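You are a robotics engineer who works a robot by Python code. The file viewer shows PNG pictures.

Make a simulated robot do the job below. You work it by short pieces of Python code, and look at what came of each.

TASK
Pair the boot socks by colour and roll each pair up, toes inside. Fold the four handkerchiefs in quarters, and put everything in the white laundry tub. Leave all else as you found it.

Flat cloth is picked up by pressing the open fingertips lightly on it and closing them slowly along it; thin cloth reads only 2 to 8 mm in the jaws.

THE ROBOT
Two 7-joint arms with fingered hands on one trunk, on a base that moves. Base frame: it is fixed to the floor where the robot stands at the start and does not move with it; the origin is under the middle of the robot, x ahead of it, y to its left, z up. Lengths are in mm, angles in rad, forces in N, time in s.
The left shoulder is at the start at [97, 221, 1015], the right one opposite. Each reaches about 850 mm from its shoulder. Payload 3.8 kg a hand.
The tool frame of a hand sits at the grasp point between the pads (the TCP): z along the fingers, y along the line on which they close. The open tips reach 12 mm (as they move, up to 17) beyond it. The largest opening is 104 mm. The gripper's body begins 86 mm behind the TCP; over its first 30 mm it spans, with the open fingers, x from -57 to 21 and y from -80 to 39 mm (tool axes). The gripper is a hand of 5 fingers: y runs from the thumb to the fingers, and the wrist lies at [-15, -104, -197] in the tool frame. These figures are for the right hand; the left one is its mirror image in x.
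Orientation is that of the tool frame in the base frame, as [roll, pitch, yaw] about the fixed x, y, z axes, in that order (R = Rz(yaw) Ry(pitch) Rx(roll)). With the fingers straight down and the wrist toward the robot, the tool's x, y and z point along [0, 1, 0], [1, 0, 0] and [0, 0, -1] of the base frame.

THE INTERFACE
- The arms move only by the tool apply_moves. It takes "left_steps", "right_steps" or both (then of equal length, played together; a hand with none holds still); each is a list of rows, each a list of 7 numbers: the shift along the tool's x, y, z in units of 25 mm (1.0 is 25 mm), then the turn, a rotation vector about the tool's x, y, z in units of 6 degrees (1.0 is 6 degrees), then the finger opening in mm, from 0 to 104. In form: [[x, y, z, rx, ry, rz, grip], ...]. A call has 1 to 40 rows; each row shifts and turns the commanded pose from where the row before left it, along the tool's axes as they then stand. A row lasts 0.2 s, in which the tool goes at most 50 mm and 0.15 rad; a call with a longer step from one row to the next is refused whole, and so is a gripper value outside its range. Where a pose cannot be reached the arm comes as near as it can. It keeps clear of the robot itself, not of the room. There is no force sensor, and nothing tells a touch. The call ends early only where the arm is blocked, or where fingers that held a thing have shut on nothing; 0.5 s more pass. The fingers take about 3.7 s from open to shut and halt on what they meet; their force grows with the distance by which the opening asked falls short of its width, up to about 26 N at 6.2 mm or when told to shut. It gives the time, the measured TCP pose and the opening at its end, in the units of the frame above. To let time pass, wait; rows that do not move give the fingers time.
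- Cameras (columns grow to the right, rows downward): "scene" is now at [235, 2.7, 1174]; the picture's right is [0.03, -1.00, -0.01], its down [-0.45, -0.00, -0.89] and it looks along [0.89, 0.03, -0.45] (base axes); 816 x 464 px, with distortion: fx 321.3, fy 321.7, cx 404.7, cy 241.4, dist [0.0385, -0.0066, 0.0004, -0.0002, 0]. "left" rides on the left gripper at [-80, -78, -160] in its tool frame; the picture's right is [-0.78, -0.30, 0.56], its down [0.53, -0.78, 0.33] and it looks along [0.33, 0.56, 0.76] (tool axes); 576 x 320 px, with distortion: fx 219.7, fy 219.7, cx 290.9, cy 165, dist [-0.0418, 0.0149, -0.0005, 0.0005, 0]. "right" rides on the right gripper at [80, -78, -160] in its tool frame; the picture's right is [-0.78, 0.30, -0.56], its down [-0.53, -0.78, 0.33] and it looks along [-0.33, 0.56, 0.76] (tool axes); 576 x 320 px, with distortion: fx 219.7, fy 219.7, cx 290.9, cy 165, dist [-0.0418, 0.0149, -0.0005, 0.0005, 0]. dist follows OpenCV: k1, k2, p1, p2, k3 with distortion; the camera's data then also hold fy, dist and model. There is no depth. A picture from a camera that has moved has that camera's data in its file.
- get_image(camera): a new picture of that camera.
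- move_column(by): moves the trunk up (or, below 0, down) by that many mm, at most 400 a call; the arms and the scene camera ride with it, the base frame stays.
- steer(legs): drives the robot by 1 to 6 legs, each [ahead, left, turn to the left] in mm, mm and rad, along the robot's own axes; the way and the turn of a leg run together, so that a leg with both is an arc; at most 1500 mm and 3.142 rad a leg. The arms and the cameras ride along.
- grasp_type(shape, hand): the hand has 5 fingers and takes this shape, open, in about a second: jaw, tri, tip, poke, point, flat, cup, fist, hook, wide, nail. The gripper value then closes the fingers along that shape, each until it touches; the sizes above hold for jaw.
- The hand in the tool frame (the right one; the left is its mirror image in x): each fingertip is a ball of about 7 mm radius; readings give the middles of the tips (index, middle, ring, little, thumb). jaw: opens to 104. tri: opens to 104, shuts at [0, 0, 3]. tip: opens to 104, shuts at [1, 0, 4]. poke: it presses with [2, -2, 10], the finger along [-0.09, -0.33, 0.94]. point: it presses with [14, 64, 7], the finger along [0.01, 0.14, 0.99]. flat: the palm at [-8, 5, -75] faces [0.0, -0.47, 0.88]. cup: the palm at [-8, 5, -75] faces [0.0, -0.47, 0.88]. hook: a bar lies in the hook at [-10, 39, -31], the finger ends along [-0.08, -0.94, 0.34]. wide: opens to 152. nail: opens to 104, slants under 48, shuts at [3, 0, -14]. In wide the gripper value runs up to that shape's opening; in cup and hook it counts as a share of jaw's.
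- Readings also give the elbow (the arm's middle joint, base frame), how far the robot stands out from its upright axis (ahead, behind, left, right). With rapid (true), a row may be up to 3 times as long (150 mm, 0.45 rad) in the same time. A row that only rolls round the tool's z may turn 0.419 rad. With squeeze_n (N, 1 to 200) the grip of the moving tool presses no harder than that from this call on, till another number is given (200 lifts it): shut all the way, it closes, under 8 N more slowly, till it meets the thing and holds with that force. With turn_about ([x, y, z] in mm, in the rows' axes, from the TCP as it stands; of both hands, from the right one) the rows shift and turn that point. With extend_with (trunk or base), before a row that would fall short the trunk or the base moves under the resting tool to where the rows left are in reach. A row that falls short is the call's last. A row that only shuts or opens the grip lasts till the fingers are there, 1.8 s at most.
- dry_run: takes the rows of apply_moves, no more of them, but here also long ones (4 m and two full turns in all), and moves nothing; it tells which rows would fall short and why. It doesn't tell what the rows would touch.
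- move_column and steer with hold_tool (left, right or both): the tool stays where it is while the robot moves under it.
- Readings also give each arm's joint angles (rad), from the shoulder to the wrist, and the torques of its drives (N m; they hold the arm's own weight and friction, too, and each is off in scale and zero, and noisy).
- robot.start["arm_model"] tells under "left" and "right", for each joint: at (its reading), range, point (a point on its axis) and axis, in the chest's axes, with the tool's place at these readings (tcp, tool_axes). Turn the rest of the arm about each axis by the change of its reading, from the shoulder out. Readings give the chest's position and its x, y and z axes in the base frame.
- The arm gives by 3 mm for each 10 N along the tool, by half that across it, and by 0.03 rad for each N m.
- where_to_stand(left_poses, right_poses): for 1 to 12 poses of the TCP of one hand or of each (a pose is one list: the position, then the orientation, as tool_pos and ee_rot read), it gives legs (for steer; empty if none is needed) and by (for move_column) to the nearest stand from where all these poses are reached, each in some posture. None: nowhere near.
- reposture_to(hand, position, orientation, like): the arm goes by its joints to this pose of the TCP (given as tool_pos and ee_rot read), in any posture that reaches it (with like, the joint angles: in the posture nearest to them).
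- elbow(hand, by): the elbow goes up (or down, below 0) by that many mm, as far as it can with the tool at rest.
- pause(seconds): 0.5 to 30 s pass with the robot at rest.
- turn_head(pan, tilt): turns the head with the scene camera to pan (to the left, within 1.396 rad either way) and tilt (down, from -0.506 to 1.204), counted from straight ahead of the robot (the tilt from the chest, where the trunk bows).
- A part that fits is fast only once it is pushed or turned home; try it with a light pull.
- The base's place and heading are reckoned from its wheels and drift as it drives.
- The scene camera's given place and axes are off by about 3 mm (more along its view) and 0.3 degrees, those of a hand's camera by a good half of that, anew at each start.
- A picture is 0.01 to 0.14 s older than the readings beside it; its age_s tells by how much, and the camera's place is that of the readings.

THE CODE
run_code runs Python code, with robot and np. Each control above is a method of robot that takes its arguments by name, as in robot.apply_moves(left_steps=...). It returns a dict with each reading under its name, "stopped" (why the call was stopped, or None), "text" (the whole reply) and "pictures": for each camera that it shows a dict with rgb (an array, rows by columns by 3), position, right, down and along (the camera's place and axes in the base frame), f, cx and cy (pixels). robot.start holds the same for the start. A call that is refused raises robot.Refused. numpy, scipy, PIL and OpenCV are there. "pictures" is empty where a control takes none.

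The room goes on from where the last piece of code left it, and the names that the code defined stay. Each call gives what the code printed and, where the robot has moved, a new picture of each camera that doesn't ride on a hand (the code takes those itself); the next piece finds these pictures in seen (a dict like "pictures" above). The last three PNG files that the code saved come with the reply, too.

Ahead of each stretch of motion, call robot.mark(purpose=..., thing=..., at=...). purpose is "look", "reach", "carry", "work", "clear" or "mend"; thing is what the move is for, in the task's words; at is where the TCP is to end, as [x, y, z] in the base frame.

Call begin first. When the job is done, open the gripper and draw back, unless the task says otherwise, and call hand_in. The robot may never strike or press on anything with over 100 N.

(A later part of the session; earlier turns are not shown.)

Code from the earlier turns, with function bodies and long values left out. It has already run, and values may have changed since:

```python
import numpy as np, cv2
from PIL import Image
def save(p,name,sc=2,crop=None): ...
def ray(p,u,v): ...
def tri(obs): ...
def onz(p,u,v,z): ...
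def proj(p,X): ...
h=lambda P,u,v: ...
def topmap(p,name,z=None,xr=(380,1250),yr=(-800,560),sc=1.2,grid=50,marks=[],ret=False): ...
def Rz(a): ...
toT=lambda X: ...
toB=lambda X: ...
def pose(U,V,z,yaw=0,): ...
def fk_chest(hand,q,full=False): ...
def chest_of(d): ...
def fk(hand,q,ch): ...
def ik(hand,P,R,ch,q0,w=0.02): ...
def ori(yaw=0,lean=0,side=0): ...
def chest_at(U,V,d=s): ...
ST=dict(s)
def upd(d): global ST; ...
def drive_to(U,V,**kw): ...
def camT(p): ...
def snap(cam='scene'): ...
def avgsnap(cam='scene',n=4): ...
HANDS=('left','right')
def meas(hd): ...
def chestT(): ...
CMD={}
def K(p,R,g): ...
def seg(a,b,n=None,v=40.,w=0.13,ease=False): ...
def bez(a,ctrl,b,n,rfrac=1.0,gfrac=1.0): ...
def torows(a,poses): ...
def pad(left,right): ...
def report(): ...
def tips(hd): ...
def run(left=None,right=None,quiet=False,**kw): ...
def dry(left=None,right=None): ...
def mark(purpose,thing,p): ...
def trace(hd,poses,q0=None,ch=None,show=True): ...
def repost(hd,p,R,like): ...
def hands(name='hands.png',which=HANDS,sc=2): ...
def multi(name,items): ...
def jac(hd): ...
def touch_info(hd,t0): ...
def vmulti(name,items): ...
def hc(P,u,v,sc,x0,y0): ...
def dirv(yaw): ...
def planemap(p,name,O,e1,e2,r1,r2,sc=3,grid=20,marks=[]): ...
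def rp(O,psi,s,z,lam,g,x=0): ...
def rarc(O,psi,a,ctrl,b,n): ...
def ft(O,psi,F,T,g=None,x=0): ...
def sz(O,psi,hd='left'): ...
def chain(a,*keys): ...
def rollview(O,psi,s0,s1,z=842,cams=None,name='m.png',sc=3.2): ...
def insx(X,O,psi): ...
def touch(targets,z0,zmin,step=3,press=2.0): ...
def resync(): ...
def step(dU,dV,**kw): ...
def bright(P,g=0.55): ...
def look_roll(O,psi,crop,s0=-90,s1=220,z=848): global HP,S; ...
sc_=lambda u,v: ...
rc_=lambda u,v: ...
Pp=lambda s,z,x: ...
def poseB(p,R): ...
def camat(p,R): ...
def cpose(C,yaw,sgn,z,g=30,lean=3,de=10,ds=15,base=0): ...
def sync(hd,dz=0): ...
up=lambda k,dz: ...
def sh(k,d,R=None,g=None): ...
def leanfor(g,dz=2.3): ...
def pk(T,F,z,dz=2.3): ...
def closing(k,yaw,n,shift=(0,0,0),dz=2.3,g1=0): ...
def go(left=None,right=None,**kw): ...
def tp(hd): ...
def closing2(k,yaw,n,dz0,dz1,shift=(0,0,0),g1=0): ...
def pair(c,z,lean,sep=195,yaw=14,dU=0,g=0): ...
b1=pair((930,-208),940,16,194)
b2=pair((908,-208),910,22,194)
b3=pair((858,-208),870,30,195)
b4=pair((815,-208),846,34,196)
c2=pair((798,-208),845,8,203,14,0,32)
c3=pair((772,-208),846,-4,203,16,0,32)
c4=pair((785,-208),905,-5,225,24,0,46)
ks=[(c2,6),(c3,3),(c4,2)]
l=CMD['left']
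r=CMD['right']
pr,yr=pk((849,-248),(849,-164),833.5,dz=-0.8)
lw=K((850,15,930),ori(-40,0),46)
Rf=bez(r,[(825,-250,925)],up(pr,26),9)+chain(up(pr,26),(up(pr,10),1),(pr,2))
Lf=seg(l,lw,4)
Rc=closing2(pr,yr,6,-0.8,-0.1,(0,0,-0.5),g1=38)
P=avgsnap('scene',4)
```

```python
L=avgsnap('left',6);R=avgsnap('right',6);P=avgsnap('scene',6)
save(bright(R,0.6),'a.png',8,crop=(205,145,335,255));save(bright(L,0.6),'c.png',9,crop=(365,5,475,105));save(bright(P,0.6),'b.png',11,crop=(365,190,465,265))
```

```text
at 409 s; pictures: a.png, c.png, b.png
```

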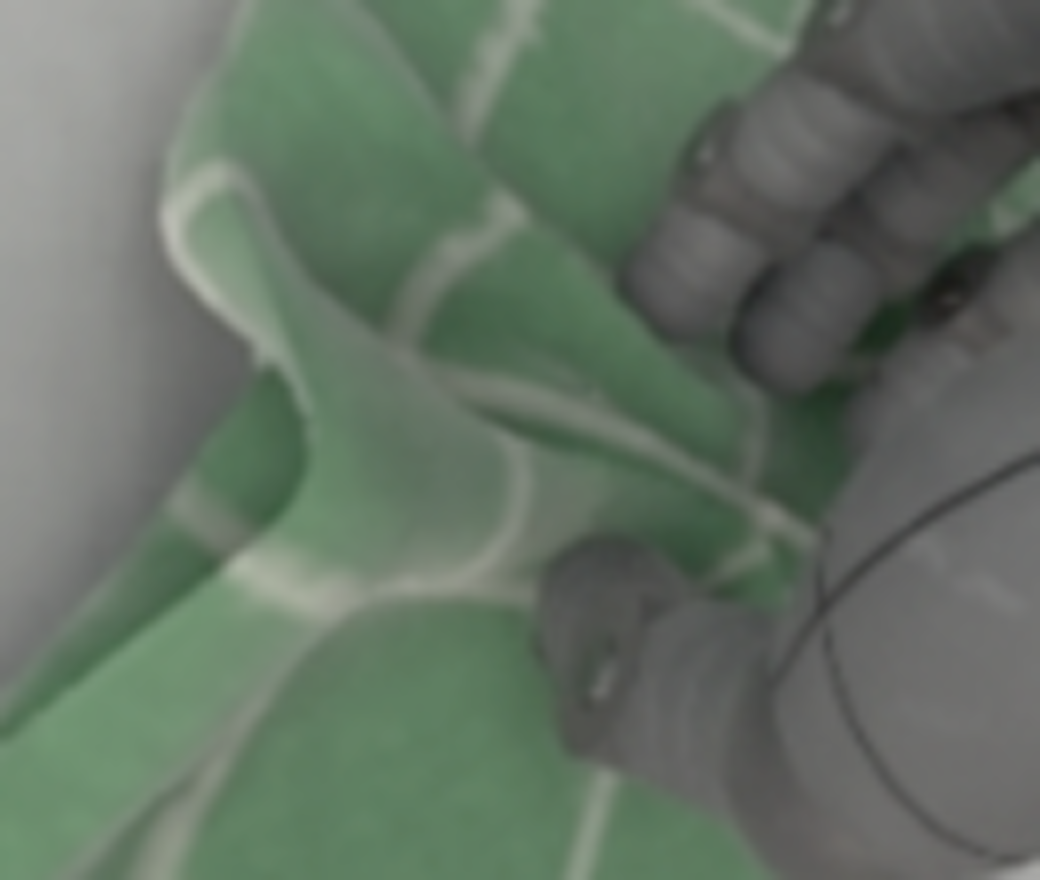

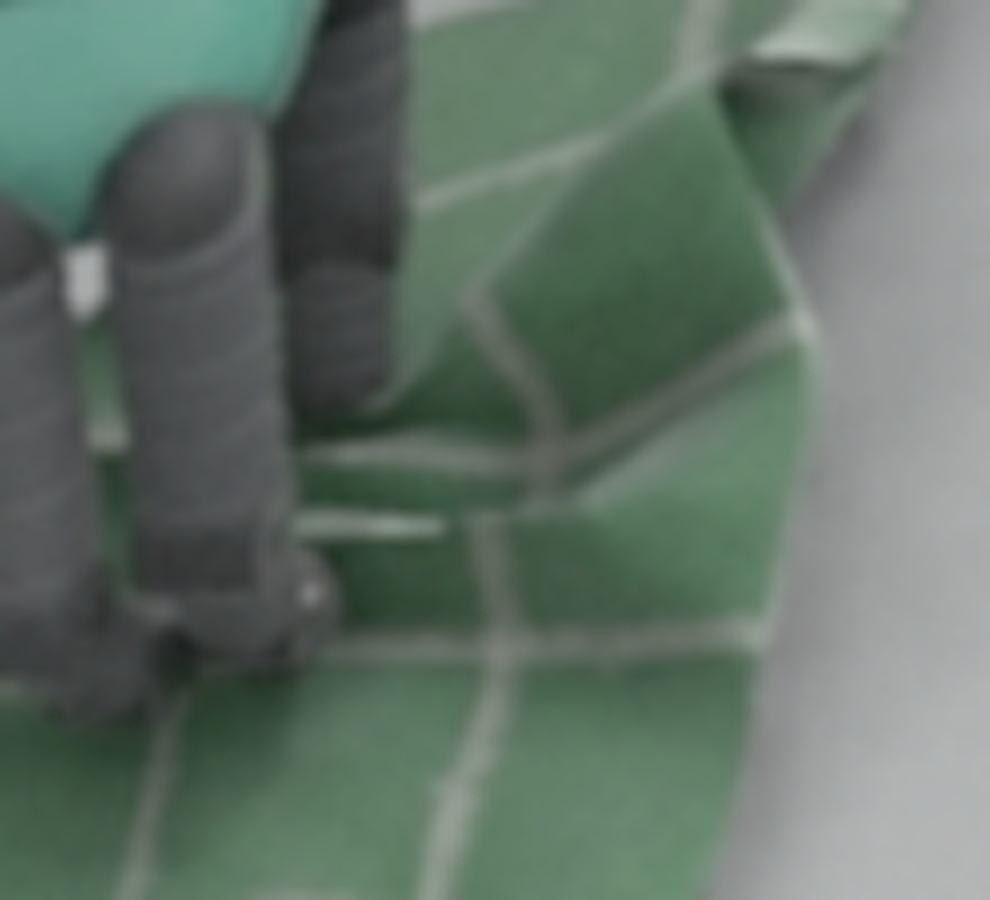

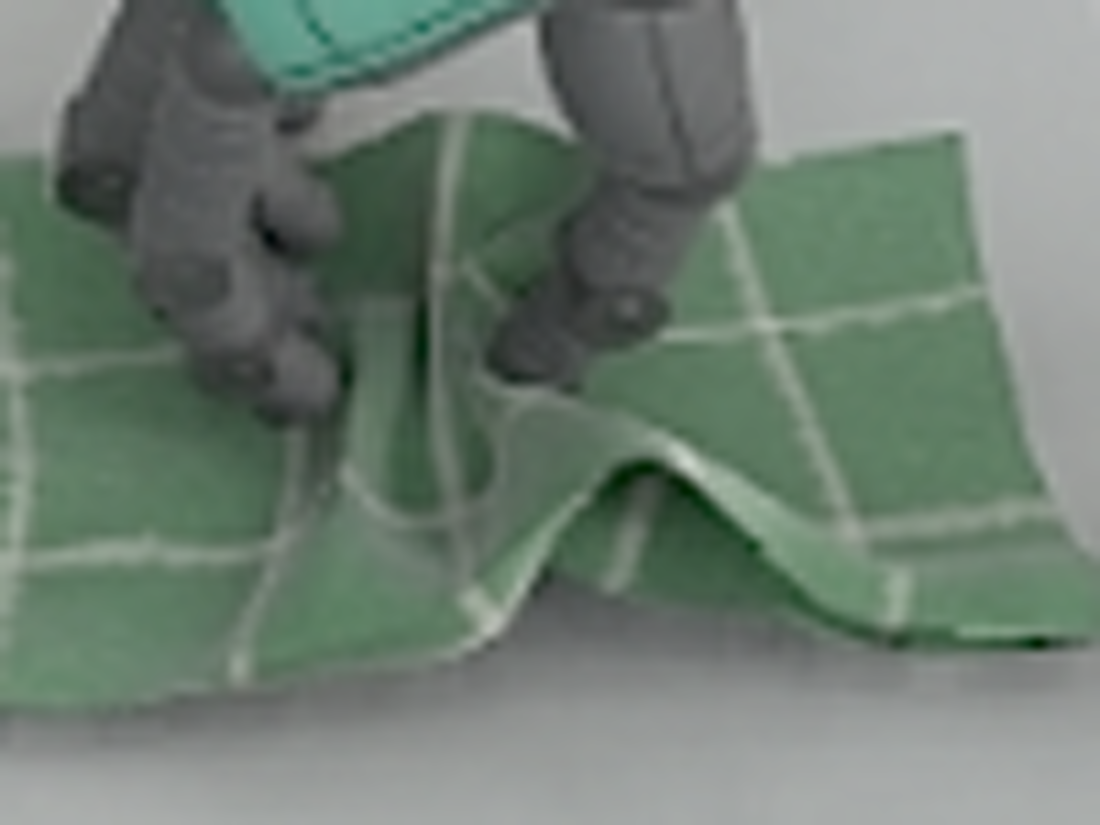

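```python
r=CMD['right']
k1,_=pk((851,-250),(851,-182),833,dz=0.8)
Ro=chain(r,(K(r[0],ori(90,leanfor(38,0.8)),38),1),(k1,5),(k1,1))
mark('mend','green handkerchief',k1[0])
run(right=Ro);print(tp('right'))
P=avgsnap('scene',6);R=avgsnap('right',5)
save(bright(R,0.6),'a.png',8,crop=(205,145,335,275));save(bright(P,0.6),'b.png',8,crop=(335,190,485,265))
```

```text
left p [849.4  14.3 929.8] err [-0.6 -0.7 -0.2] rot [-0.  -0.3  0. ] open 44.6 q [ 1.02  1.2  -0.88  1.98  1.38 -1.05 -0.01] elb [ 509.  278. 1089.]
right p [ 851.2 -216.1  837.2] err [ 0.2 -0.1  4.2] rot [-0.2 -0.1 -0.1] open 54.4 q [ 1.15  0.51 -1.15  1.47  1.54 -1.16 -0.81] elb [ 627. -548. 1025.]
[[845.2, -184.9, 832.8], [862.1, -183.7, 833.8], [851.7, -255.5, 833.8]]
at 411 s; pictures: scene, a.png, b.png
```

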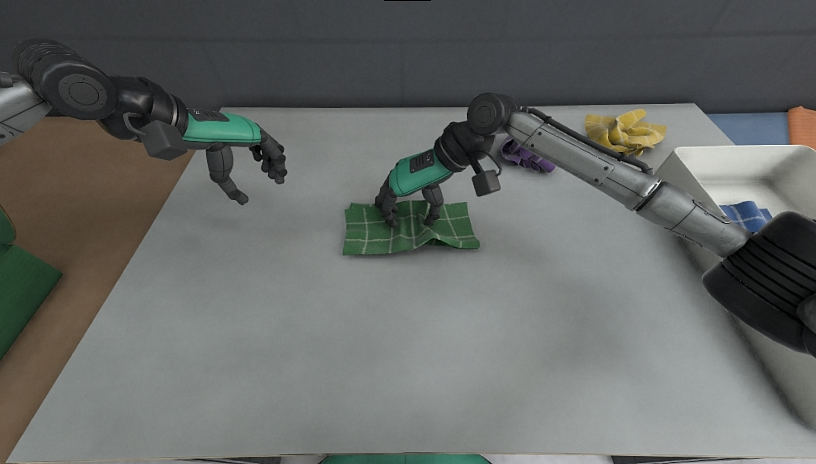

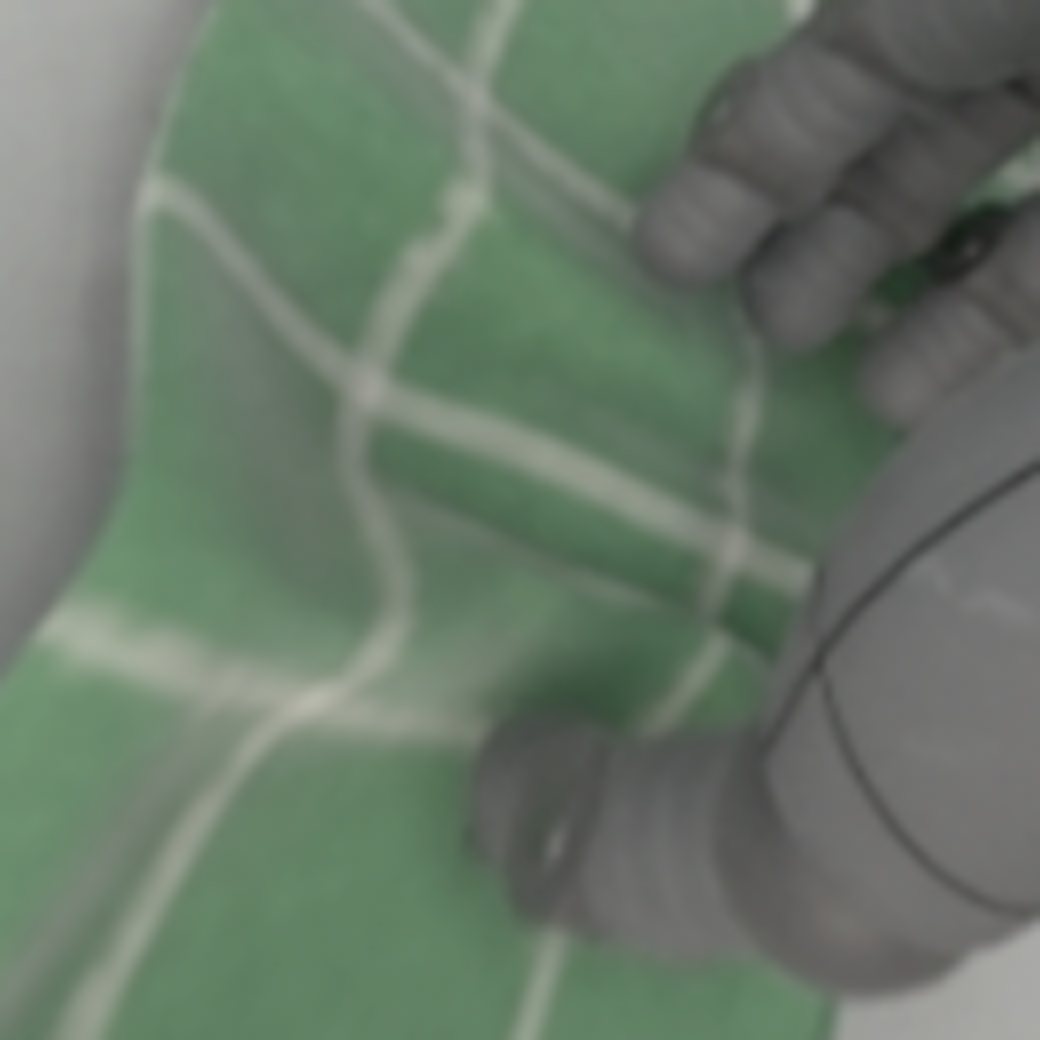

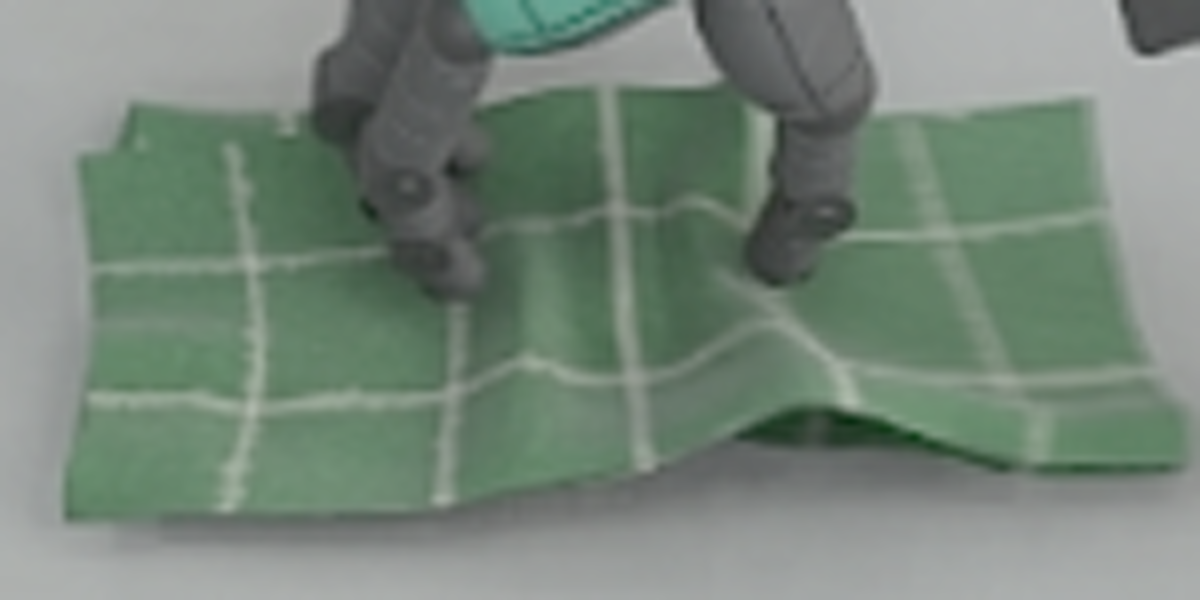

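```python
report()
print(CMD)
```

```text
left p [849.4  14.3 929.8] err [-0.6 -0.7 -0.2] rot [-0.  -0.3  0. ] open 44.6 q [ 1.02  1.2  -0.88  1.98  1.38 -1.05 -0.01] elb [ 509.  278. 1089.]
right p [ 851.2 -216.1  837.2] err [ 0.2 -0.1  4.2] rot [-0.2 -0.1 -0.1] open 54.4 q [ 1.15  0.51 -1.15  1.47  1.54 -1.16 -0.81] elb [ 627. -548. 1025.]
{'left': (array([850.,  15., 930.]), array([[ 6.42787610e-01,  7.66044443e-01, -4.14588383e-18],
       [ 7.66044443e-01, -6.42787610e-01, -3.92327525e-18],
       [-2.36750766e-18,  1.05256173e-17, -1.00000000e+00]]), 46.0), 'right': (array([ 851., -216.,  833.]), array([[-1.00000000e+00,  2.22029238e-16,  2.61228947e-18],
       [ 2.22044605e-16,  9.99930793e-01,  1.17647059e-02],
       [ 0.00000000e+00,  1.17647059e-02, -9.99930793e-01]]), 53.0)}
at 411 s; pictures: none, as the robot has not moved
```

```python
P=hands('hands.png')
S=avgsnap('scene');save(S,'scene.png',2)
topmap(S,'top.png',826,(700,1000),(-420,-20),2.5,50)
print(tp('right'))
```

```text
[[845.2, -184.9, 832.8], [862.1, -183.7, 833.8], [851.7, -255.5, 833.8]]
at 411 s; pictures: hands.png, scene.png, top.png
```

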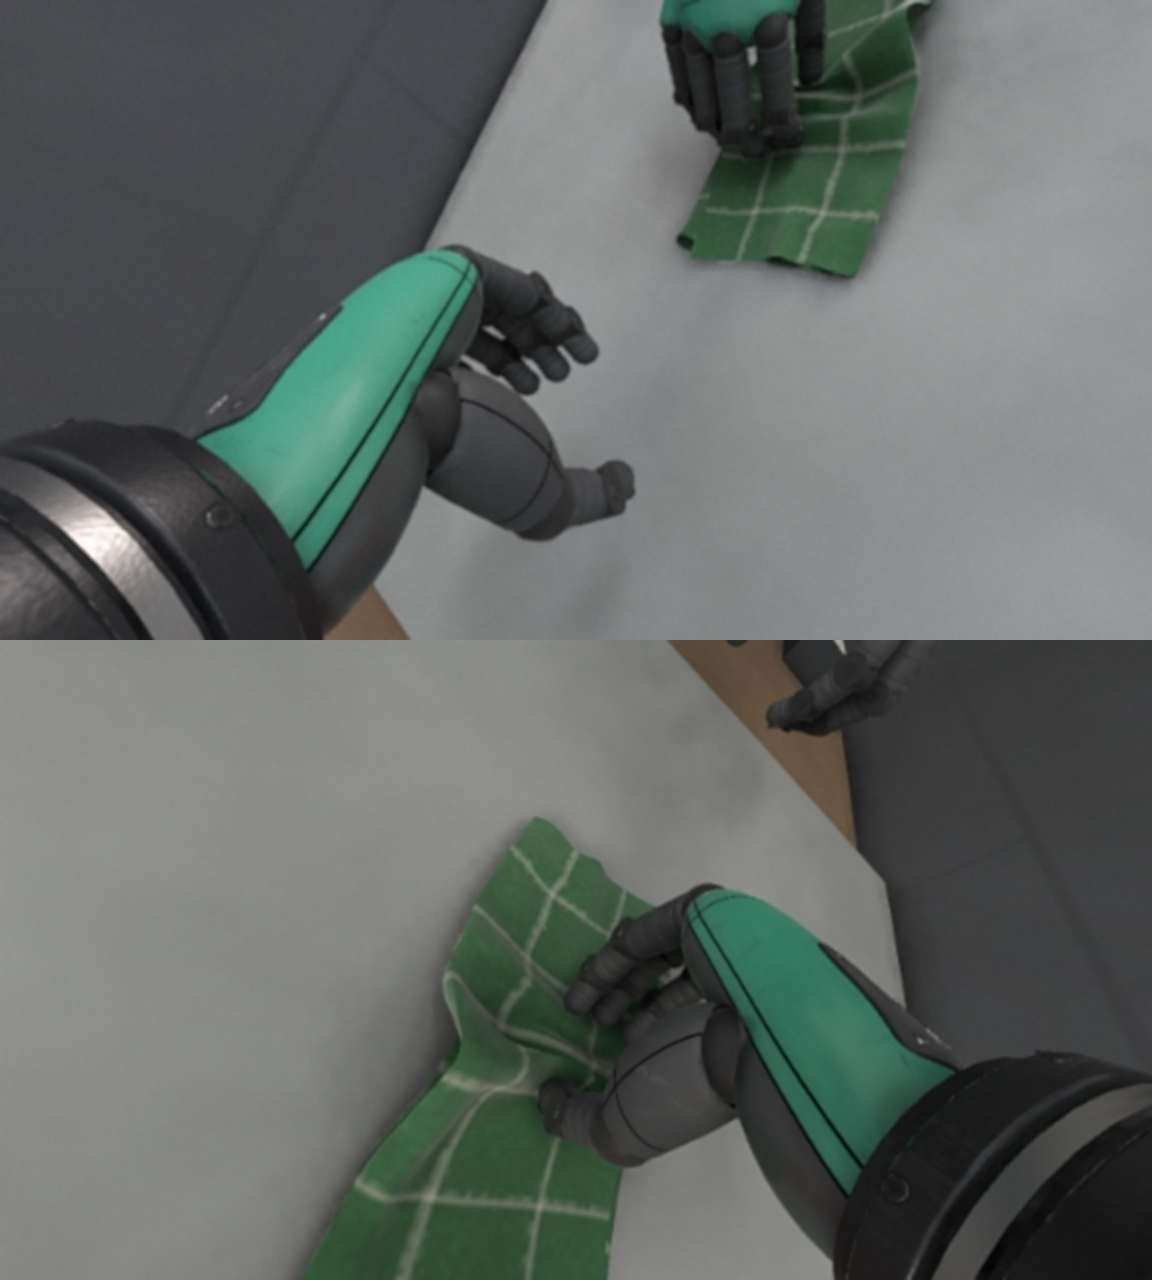

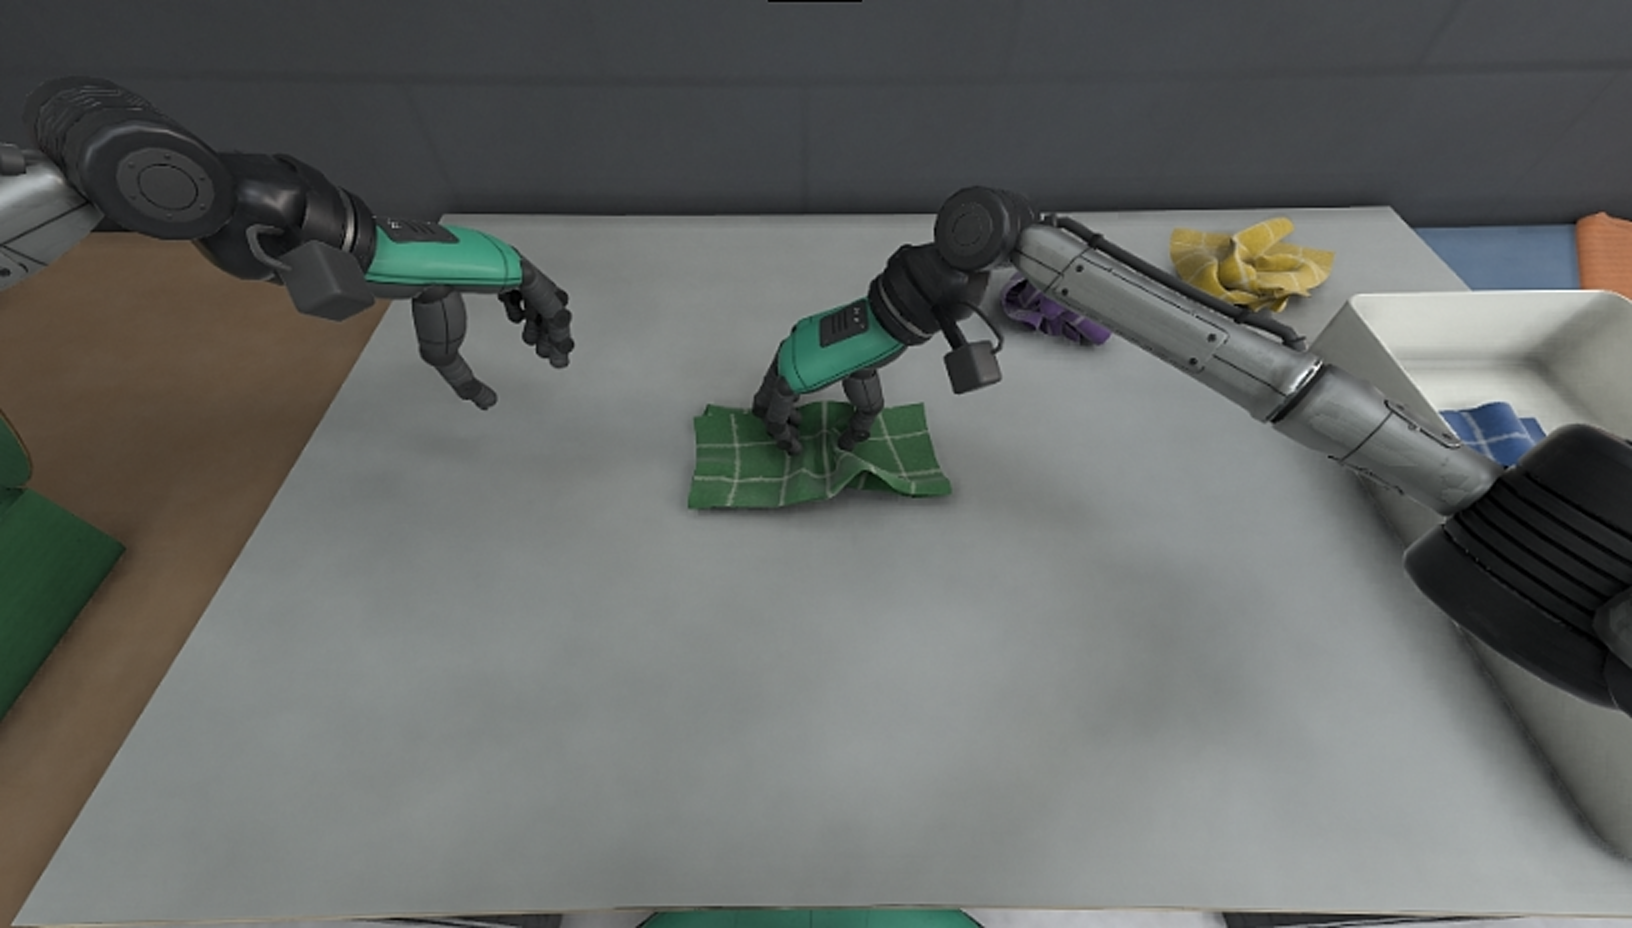

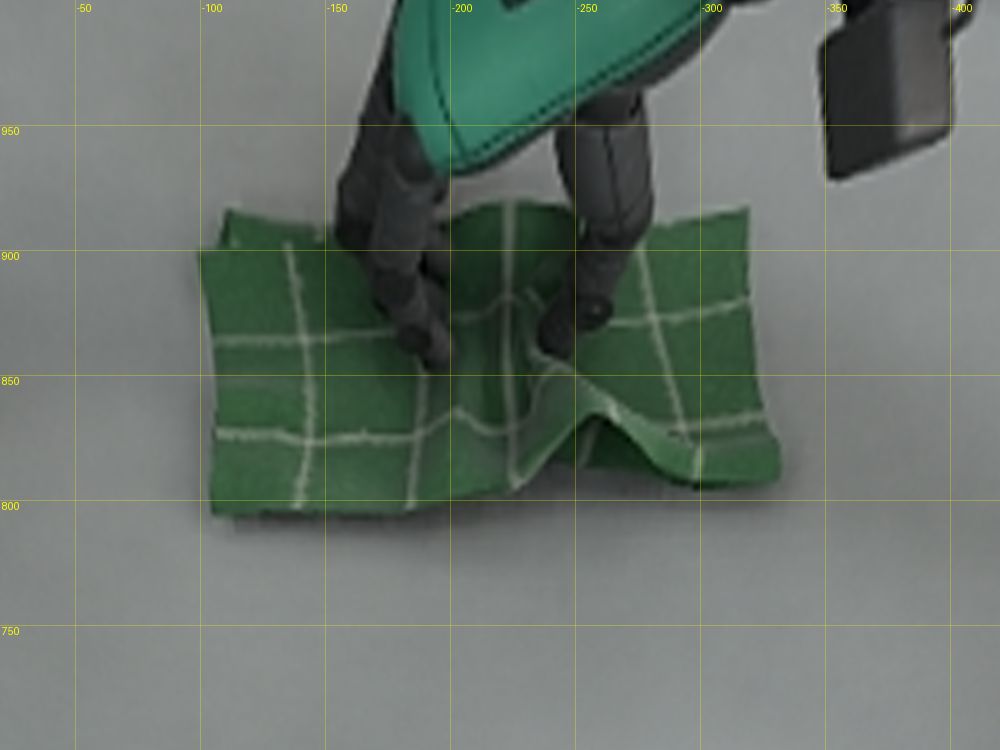

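```python
def ov(p,name,pts,sc=5,half=(70,50),g=0.8):
    uv=proj(p,pts);c=uv.mean(0).astype(int)
    x0=max(0,c[0]-half[0]);y0=max(0,c[1]-half[1])
    im=p['rgb'][y0:y0+2*half[1],x0:x0+2*half[0]]
    im=(255*(im/255.)**g).astype(np.uint8)
    im=cv2.resize(im,None,fx=sc,fy=sc,interpolation=cv2.INTER_CUBIC)
    for u,v in uv: cv2.circle(im,(int((u-x0+.5)*sc),int((v-y0+.5)*sc)),4,(255,0,0),-1)
    Image.fromarray(im).save(name);return x0,y0
T=tips('right')
print(ov(S,'a.png',T,7,(80,50)),ov(P['right'],'b.png',T,6,(90,70)),ov(P['left'],'c.png',T,6,(90,70)))
```

```text
(np.int64(318), np.int64(166)) (np.int64(213), np.int64(127)) (np.int64(296), 0)
at 411 s; pictures: a.png, b.png, c.png
```

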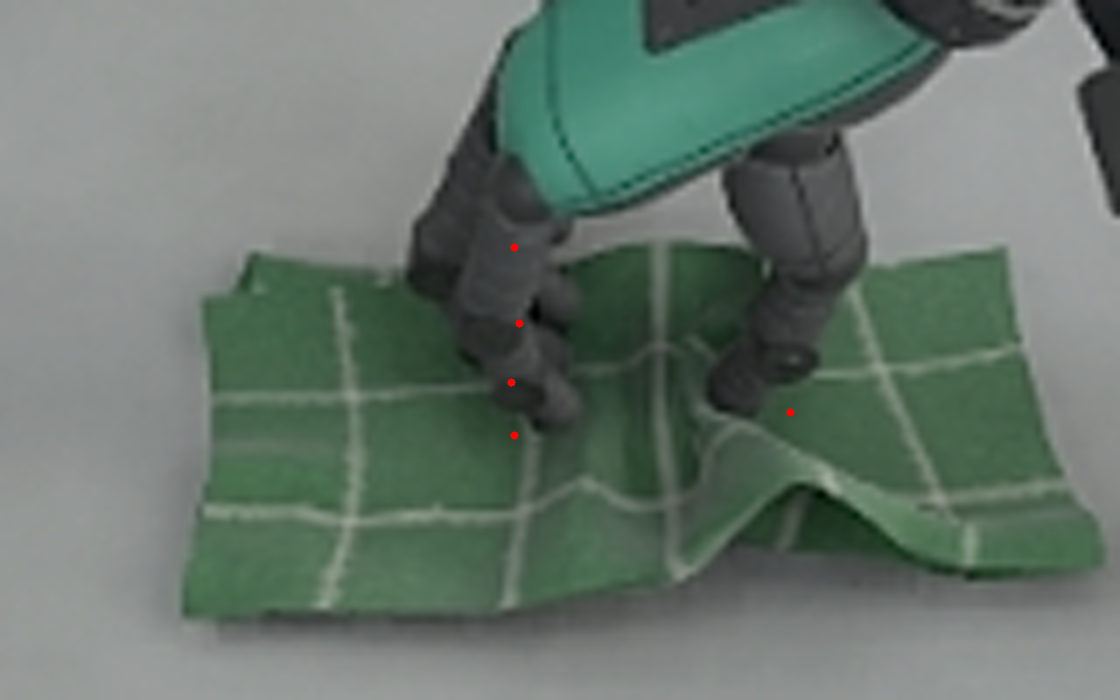

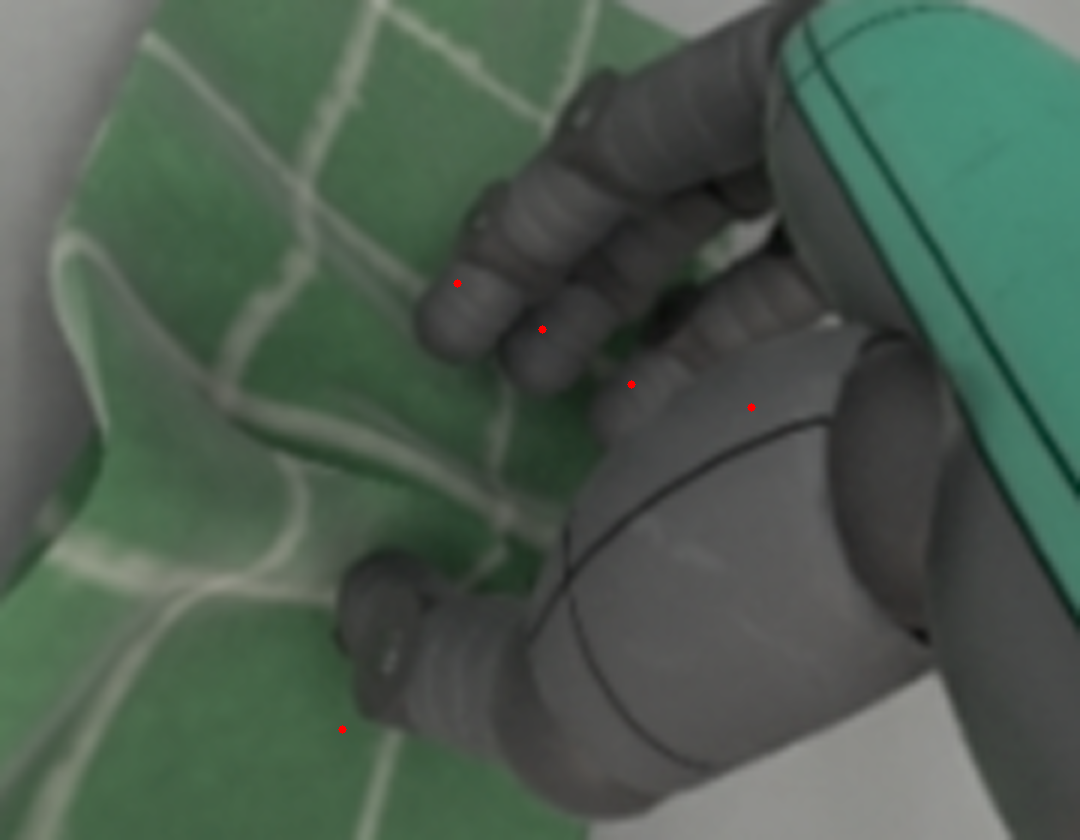

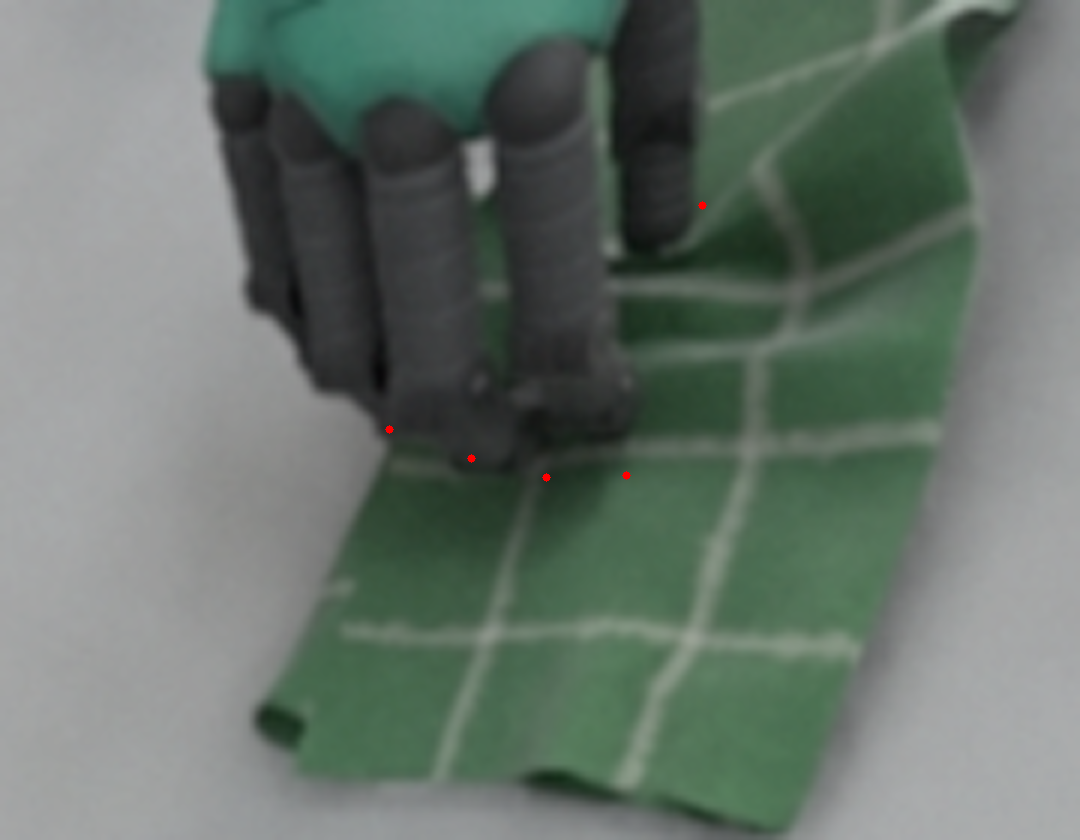

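```python
d=robot.get_image(camera='right')
print(d['text'][:1500]);print({k:v for k,v in d['pictures']['right'].items() if k!='rgb'})
print(ST['right_fingertips'],ST['right_opening'])
```

```text
taken
{'position': array([ 815.9, -131.7,  997. ]), 'right': array([0.6994, 0.4438, 0.5603]), 'down': array([ 0.6825, -0.6473, -0.3392]), 'along': array([ 0.2122,  0.6197, -0.7556]), 'f': 219.7, 'cx': 290.9, 'cy': 165.0, 'fy': 219.7, 'dist': array([-0.0418,  0.0149, -0.0005,  0.0005,  0.    ]), 'model': 'radial', 'age_s': 0.108}
[[6.1, 31.2, 4.6], [-10.8, 32.4, 3.7], [-27.9, 30.5, -0.3], [-43.8, 31.8, -12.2], [-0.5, -39.4, 3.1]] 54.4
at 411 s; pictures: none, as the robot has not moved
```

```python
upd(robot.pause(seconds=0.5));report()
P={a:avgsnap(a,3) for a in HANDS};S=avgsnap('scene')
T=tips('right');print(ST['right_fingertips'])
print(ov(S,'a.png',T,7,(80,50)),ov(P['right'],'b.png',T,6,(90,70)),ov(P['left'],'c.png',T,6,(90,70)))
```

```text
left p [849.4  14.5 929.7] err [-0.6 -0.5 -0.3] rot [ 0.  -0.3  0.1] open 44.6 q [ 1.02  1.2  -0.88  1.98  1.38 -1.05 -0.01] elb [ 508.  278. 1089.]
right p [ 851.4 -215.5  837.1] err [0.4 0.5 4.1] rot [-0.1 -0.1 -0. ] open 33.5 q [ 1.15  0.51 -1.15  1.47  1.55 -1.16 -0.82] elb [ 627. -548. 1024.]
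[[5.8, 22.0, 4.8], [-11.1, 23.0, 3.5], [-28.4, 18.5, -0.3], [-42.5, 19.9, -11.9], [-0.1, -24.5, 1.8]]
(np.int64(321), np.int64(166)) (np.int64(212), np.int64(131)) (np.int64(298), 0)
at 412 s; pictures: scene, a.png, b.png, c.png
```

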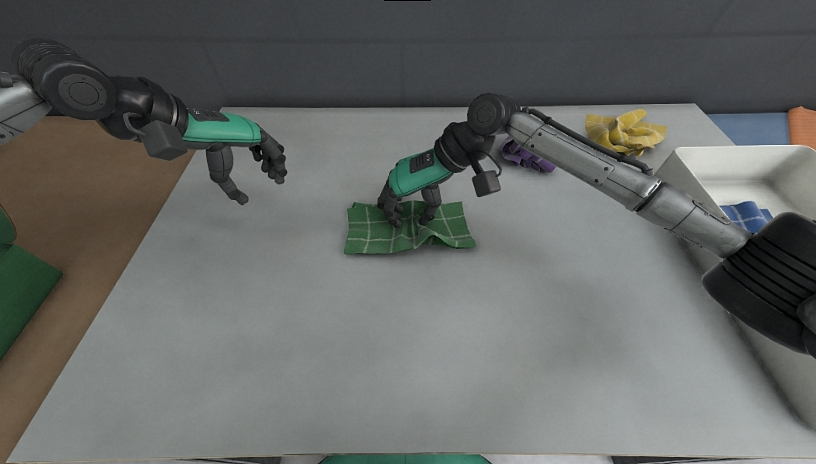

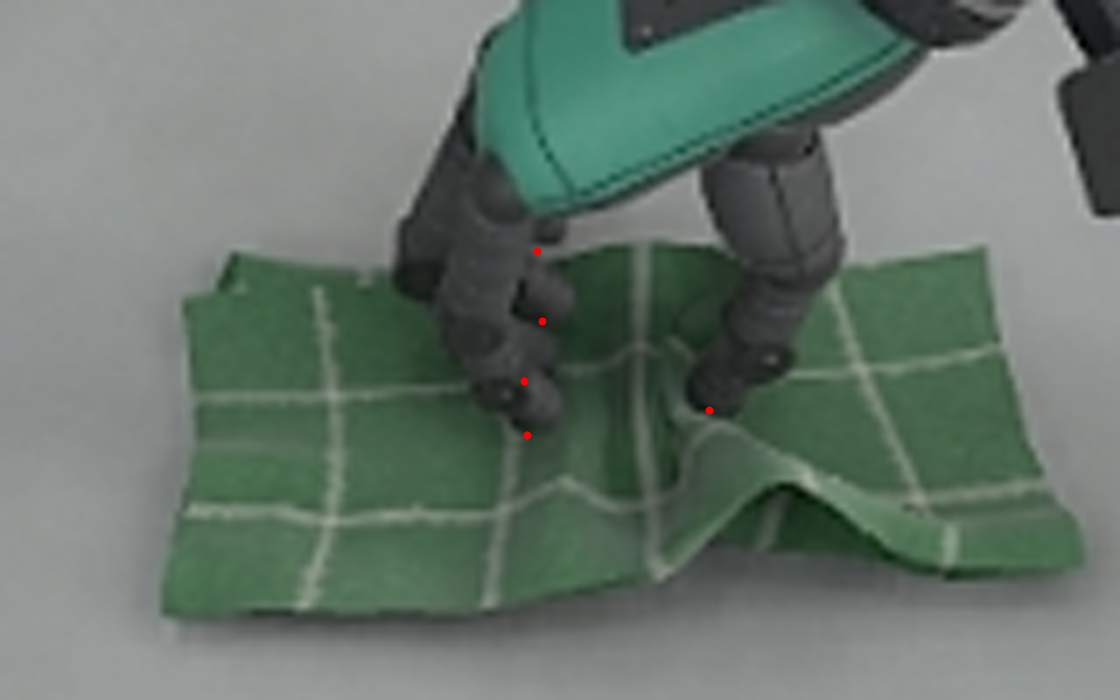

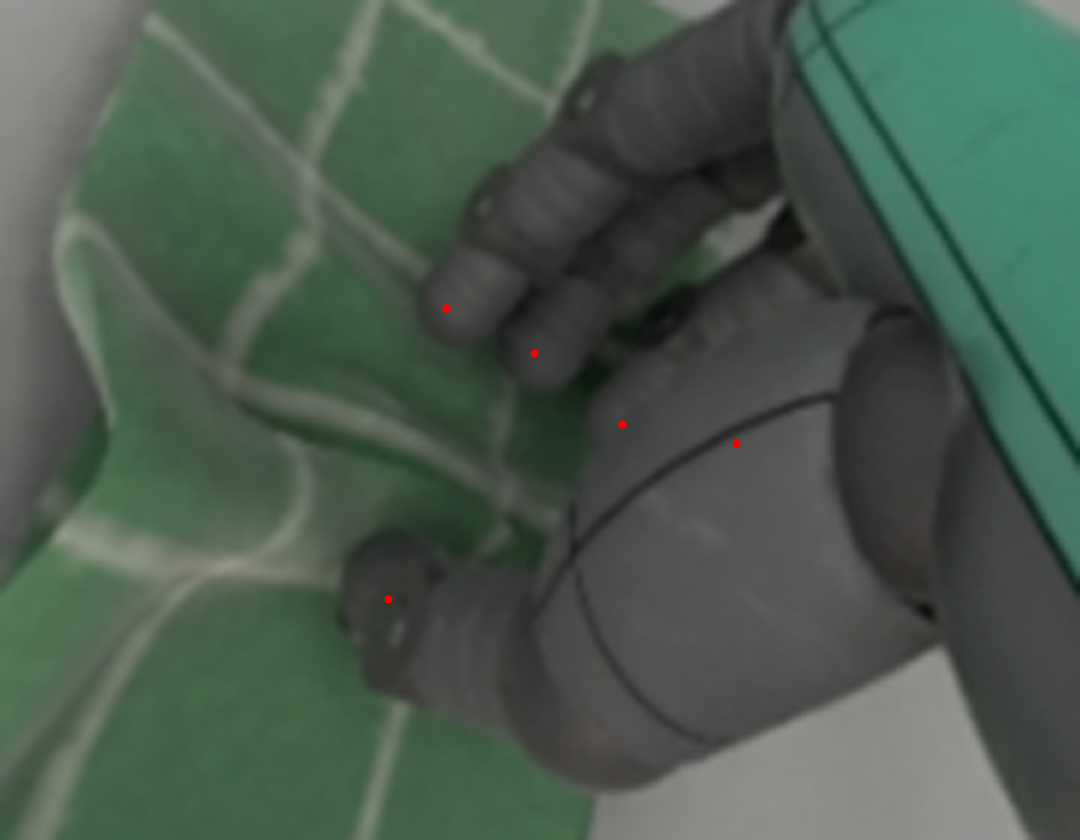

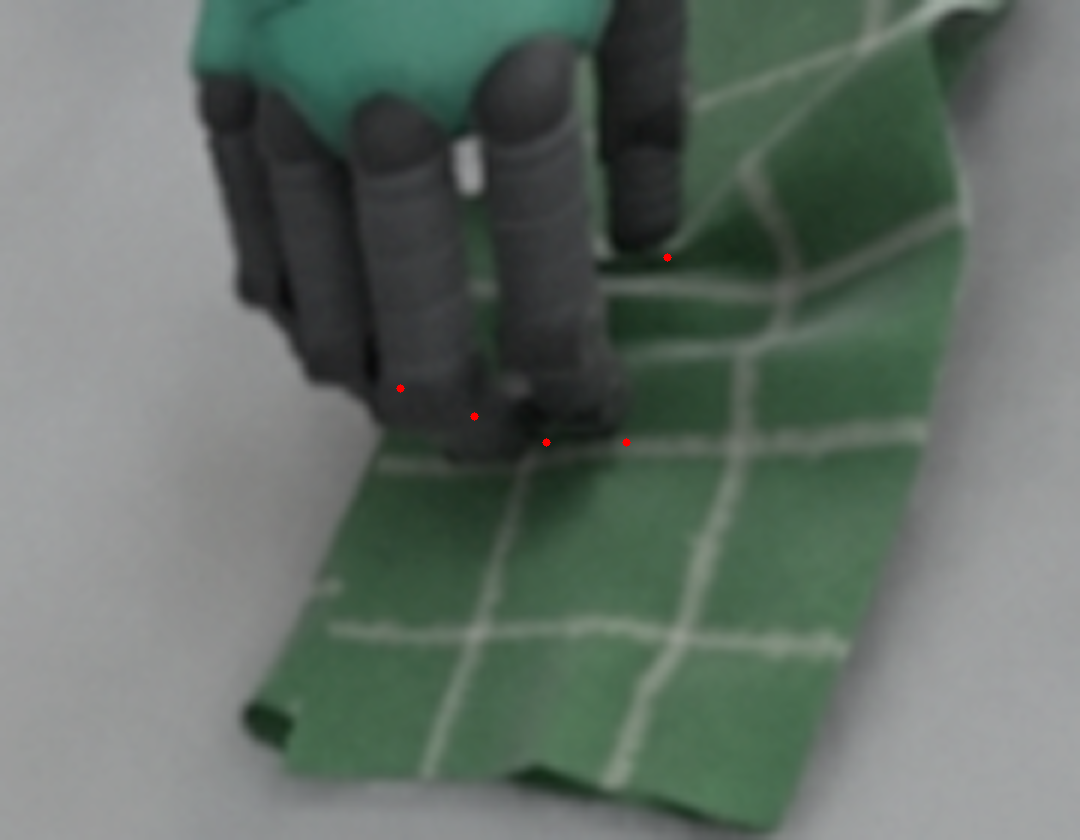

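```python
def a_(u,v):return (S,321+u/7-.5,166+v/7-.5)
def b_(u,v):return (P['right'],212+u/6-.5,131+v/6-.5)
def c_(u,v):return (P['left'],298+u/6-.5,0+v/6-.5)
for n,o in dict(A=[a_(655,505),b_(232,378),c_(790,295)],B=[a_(642,348),b_(508,490)],C=[a_(510,515),b_(312,180),c_(740,440)],D=[a_(715,430),b_(225,568),c_(750,160)],E=[a_(660,578),b_(75,222),c_(955,210)],F=[a_(565,482),b_(305,250),c_(755,350)],G=[a_(795,475),b_(65,530),c_(950,15)]).items():
    X,r=tri(o);print(n,X.round(1),r)
print(tp('right'))
```

```text
A [ 819.6 -224.6  837.6] [0.7, 2.3, 2.7]
B [ 857.  -223.1  850.9] [1.5, 1.5]
C [ 818.3 -189.5  836.5] [1.0, 2.3, 3.3]
D [ 830.2 -245.4  850. ] [5.8, 8.7, 5.4]
E [ 789.5 -225.1  853.2] [3.0, 2.4, 5.0]
F [ 819.9 -204.1  845.1] [1.3, 3.1, 2.5]
G [ 802.6 -258.4  867.3] [2.6, 3.5, 1.1]
[[845.6, -193.4, 832.5], [862.5, -192.4, 833.9], [851.5, -239.9, 835.0]]
at 412 s; pictures: none, as the robot has not moved
```

```python
k=K(CMD['right'][0],CMD['right'][1],33)
mark('work','green handkerchief',(851,-224,833))
rows=closing2(k,90,5,0.3,0.0,shift=(0,-7,0),g1=16)
run(right=rows)
P={a:avgsnap(a,3) for a in HANDS};S=avgsnap('scene')
T=tips('right');print(tp('right'))
print(ov(S,'a.png',T,7,(80,50)),ov(P['right'],'b.png',T,6,(90,70)),ov(P['left'],'c.png',T,6,(90,70)))
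```

```text
left p [849.5  14.5 929.7] err [-0.5 -0.5 -0.3] rot [ 0.  -0.3  0.1] open 44.6 q [ 1.02  1.2  -0.88  1.98  1.38 -1.05 -0.01] elb [ 508.  278. 1089.]
right p [ 851.5 -221.8  836.1] err [0.5 1.2 3.1] rot [ 0.4 -0.2 -0. ] open 15.1 q [ 1.15  0.52 -1.14  1.48  1.55 -1.16 -0.83] elb [ 625. -552. 1024.]
[[847.0, -212.7, 833.4], [862.9, -210.0, 833.6], [850.1, -230.8, 836.1]]
(np.int64(327), np.int64(166)) (np.int64(211), np.int64(134)) (np.int64(301), 0)
at 413 s; pictures: scene, a.png, b.png, c.png
```

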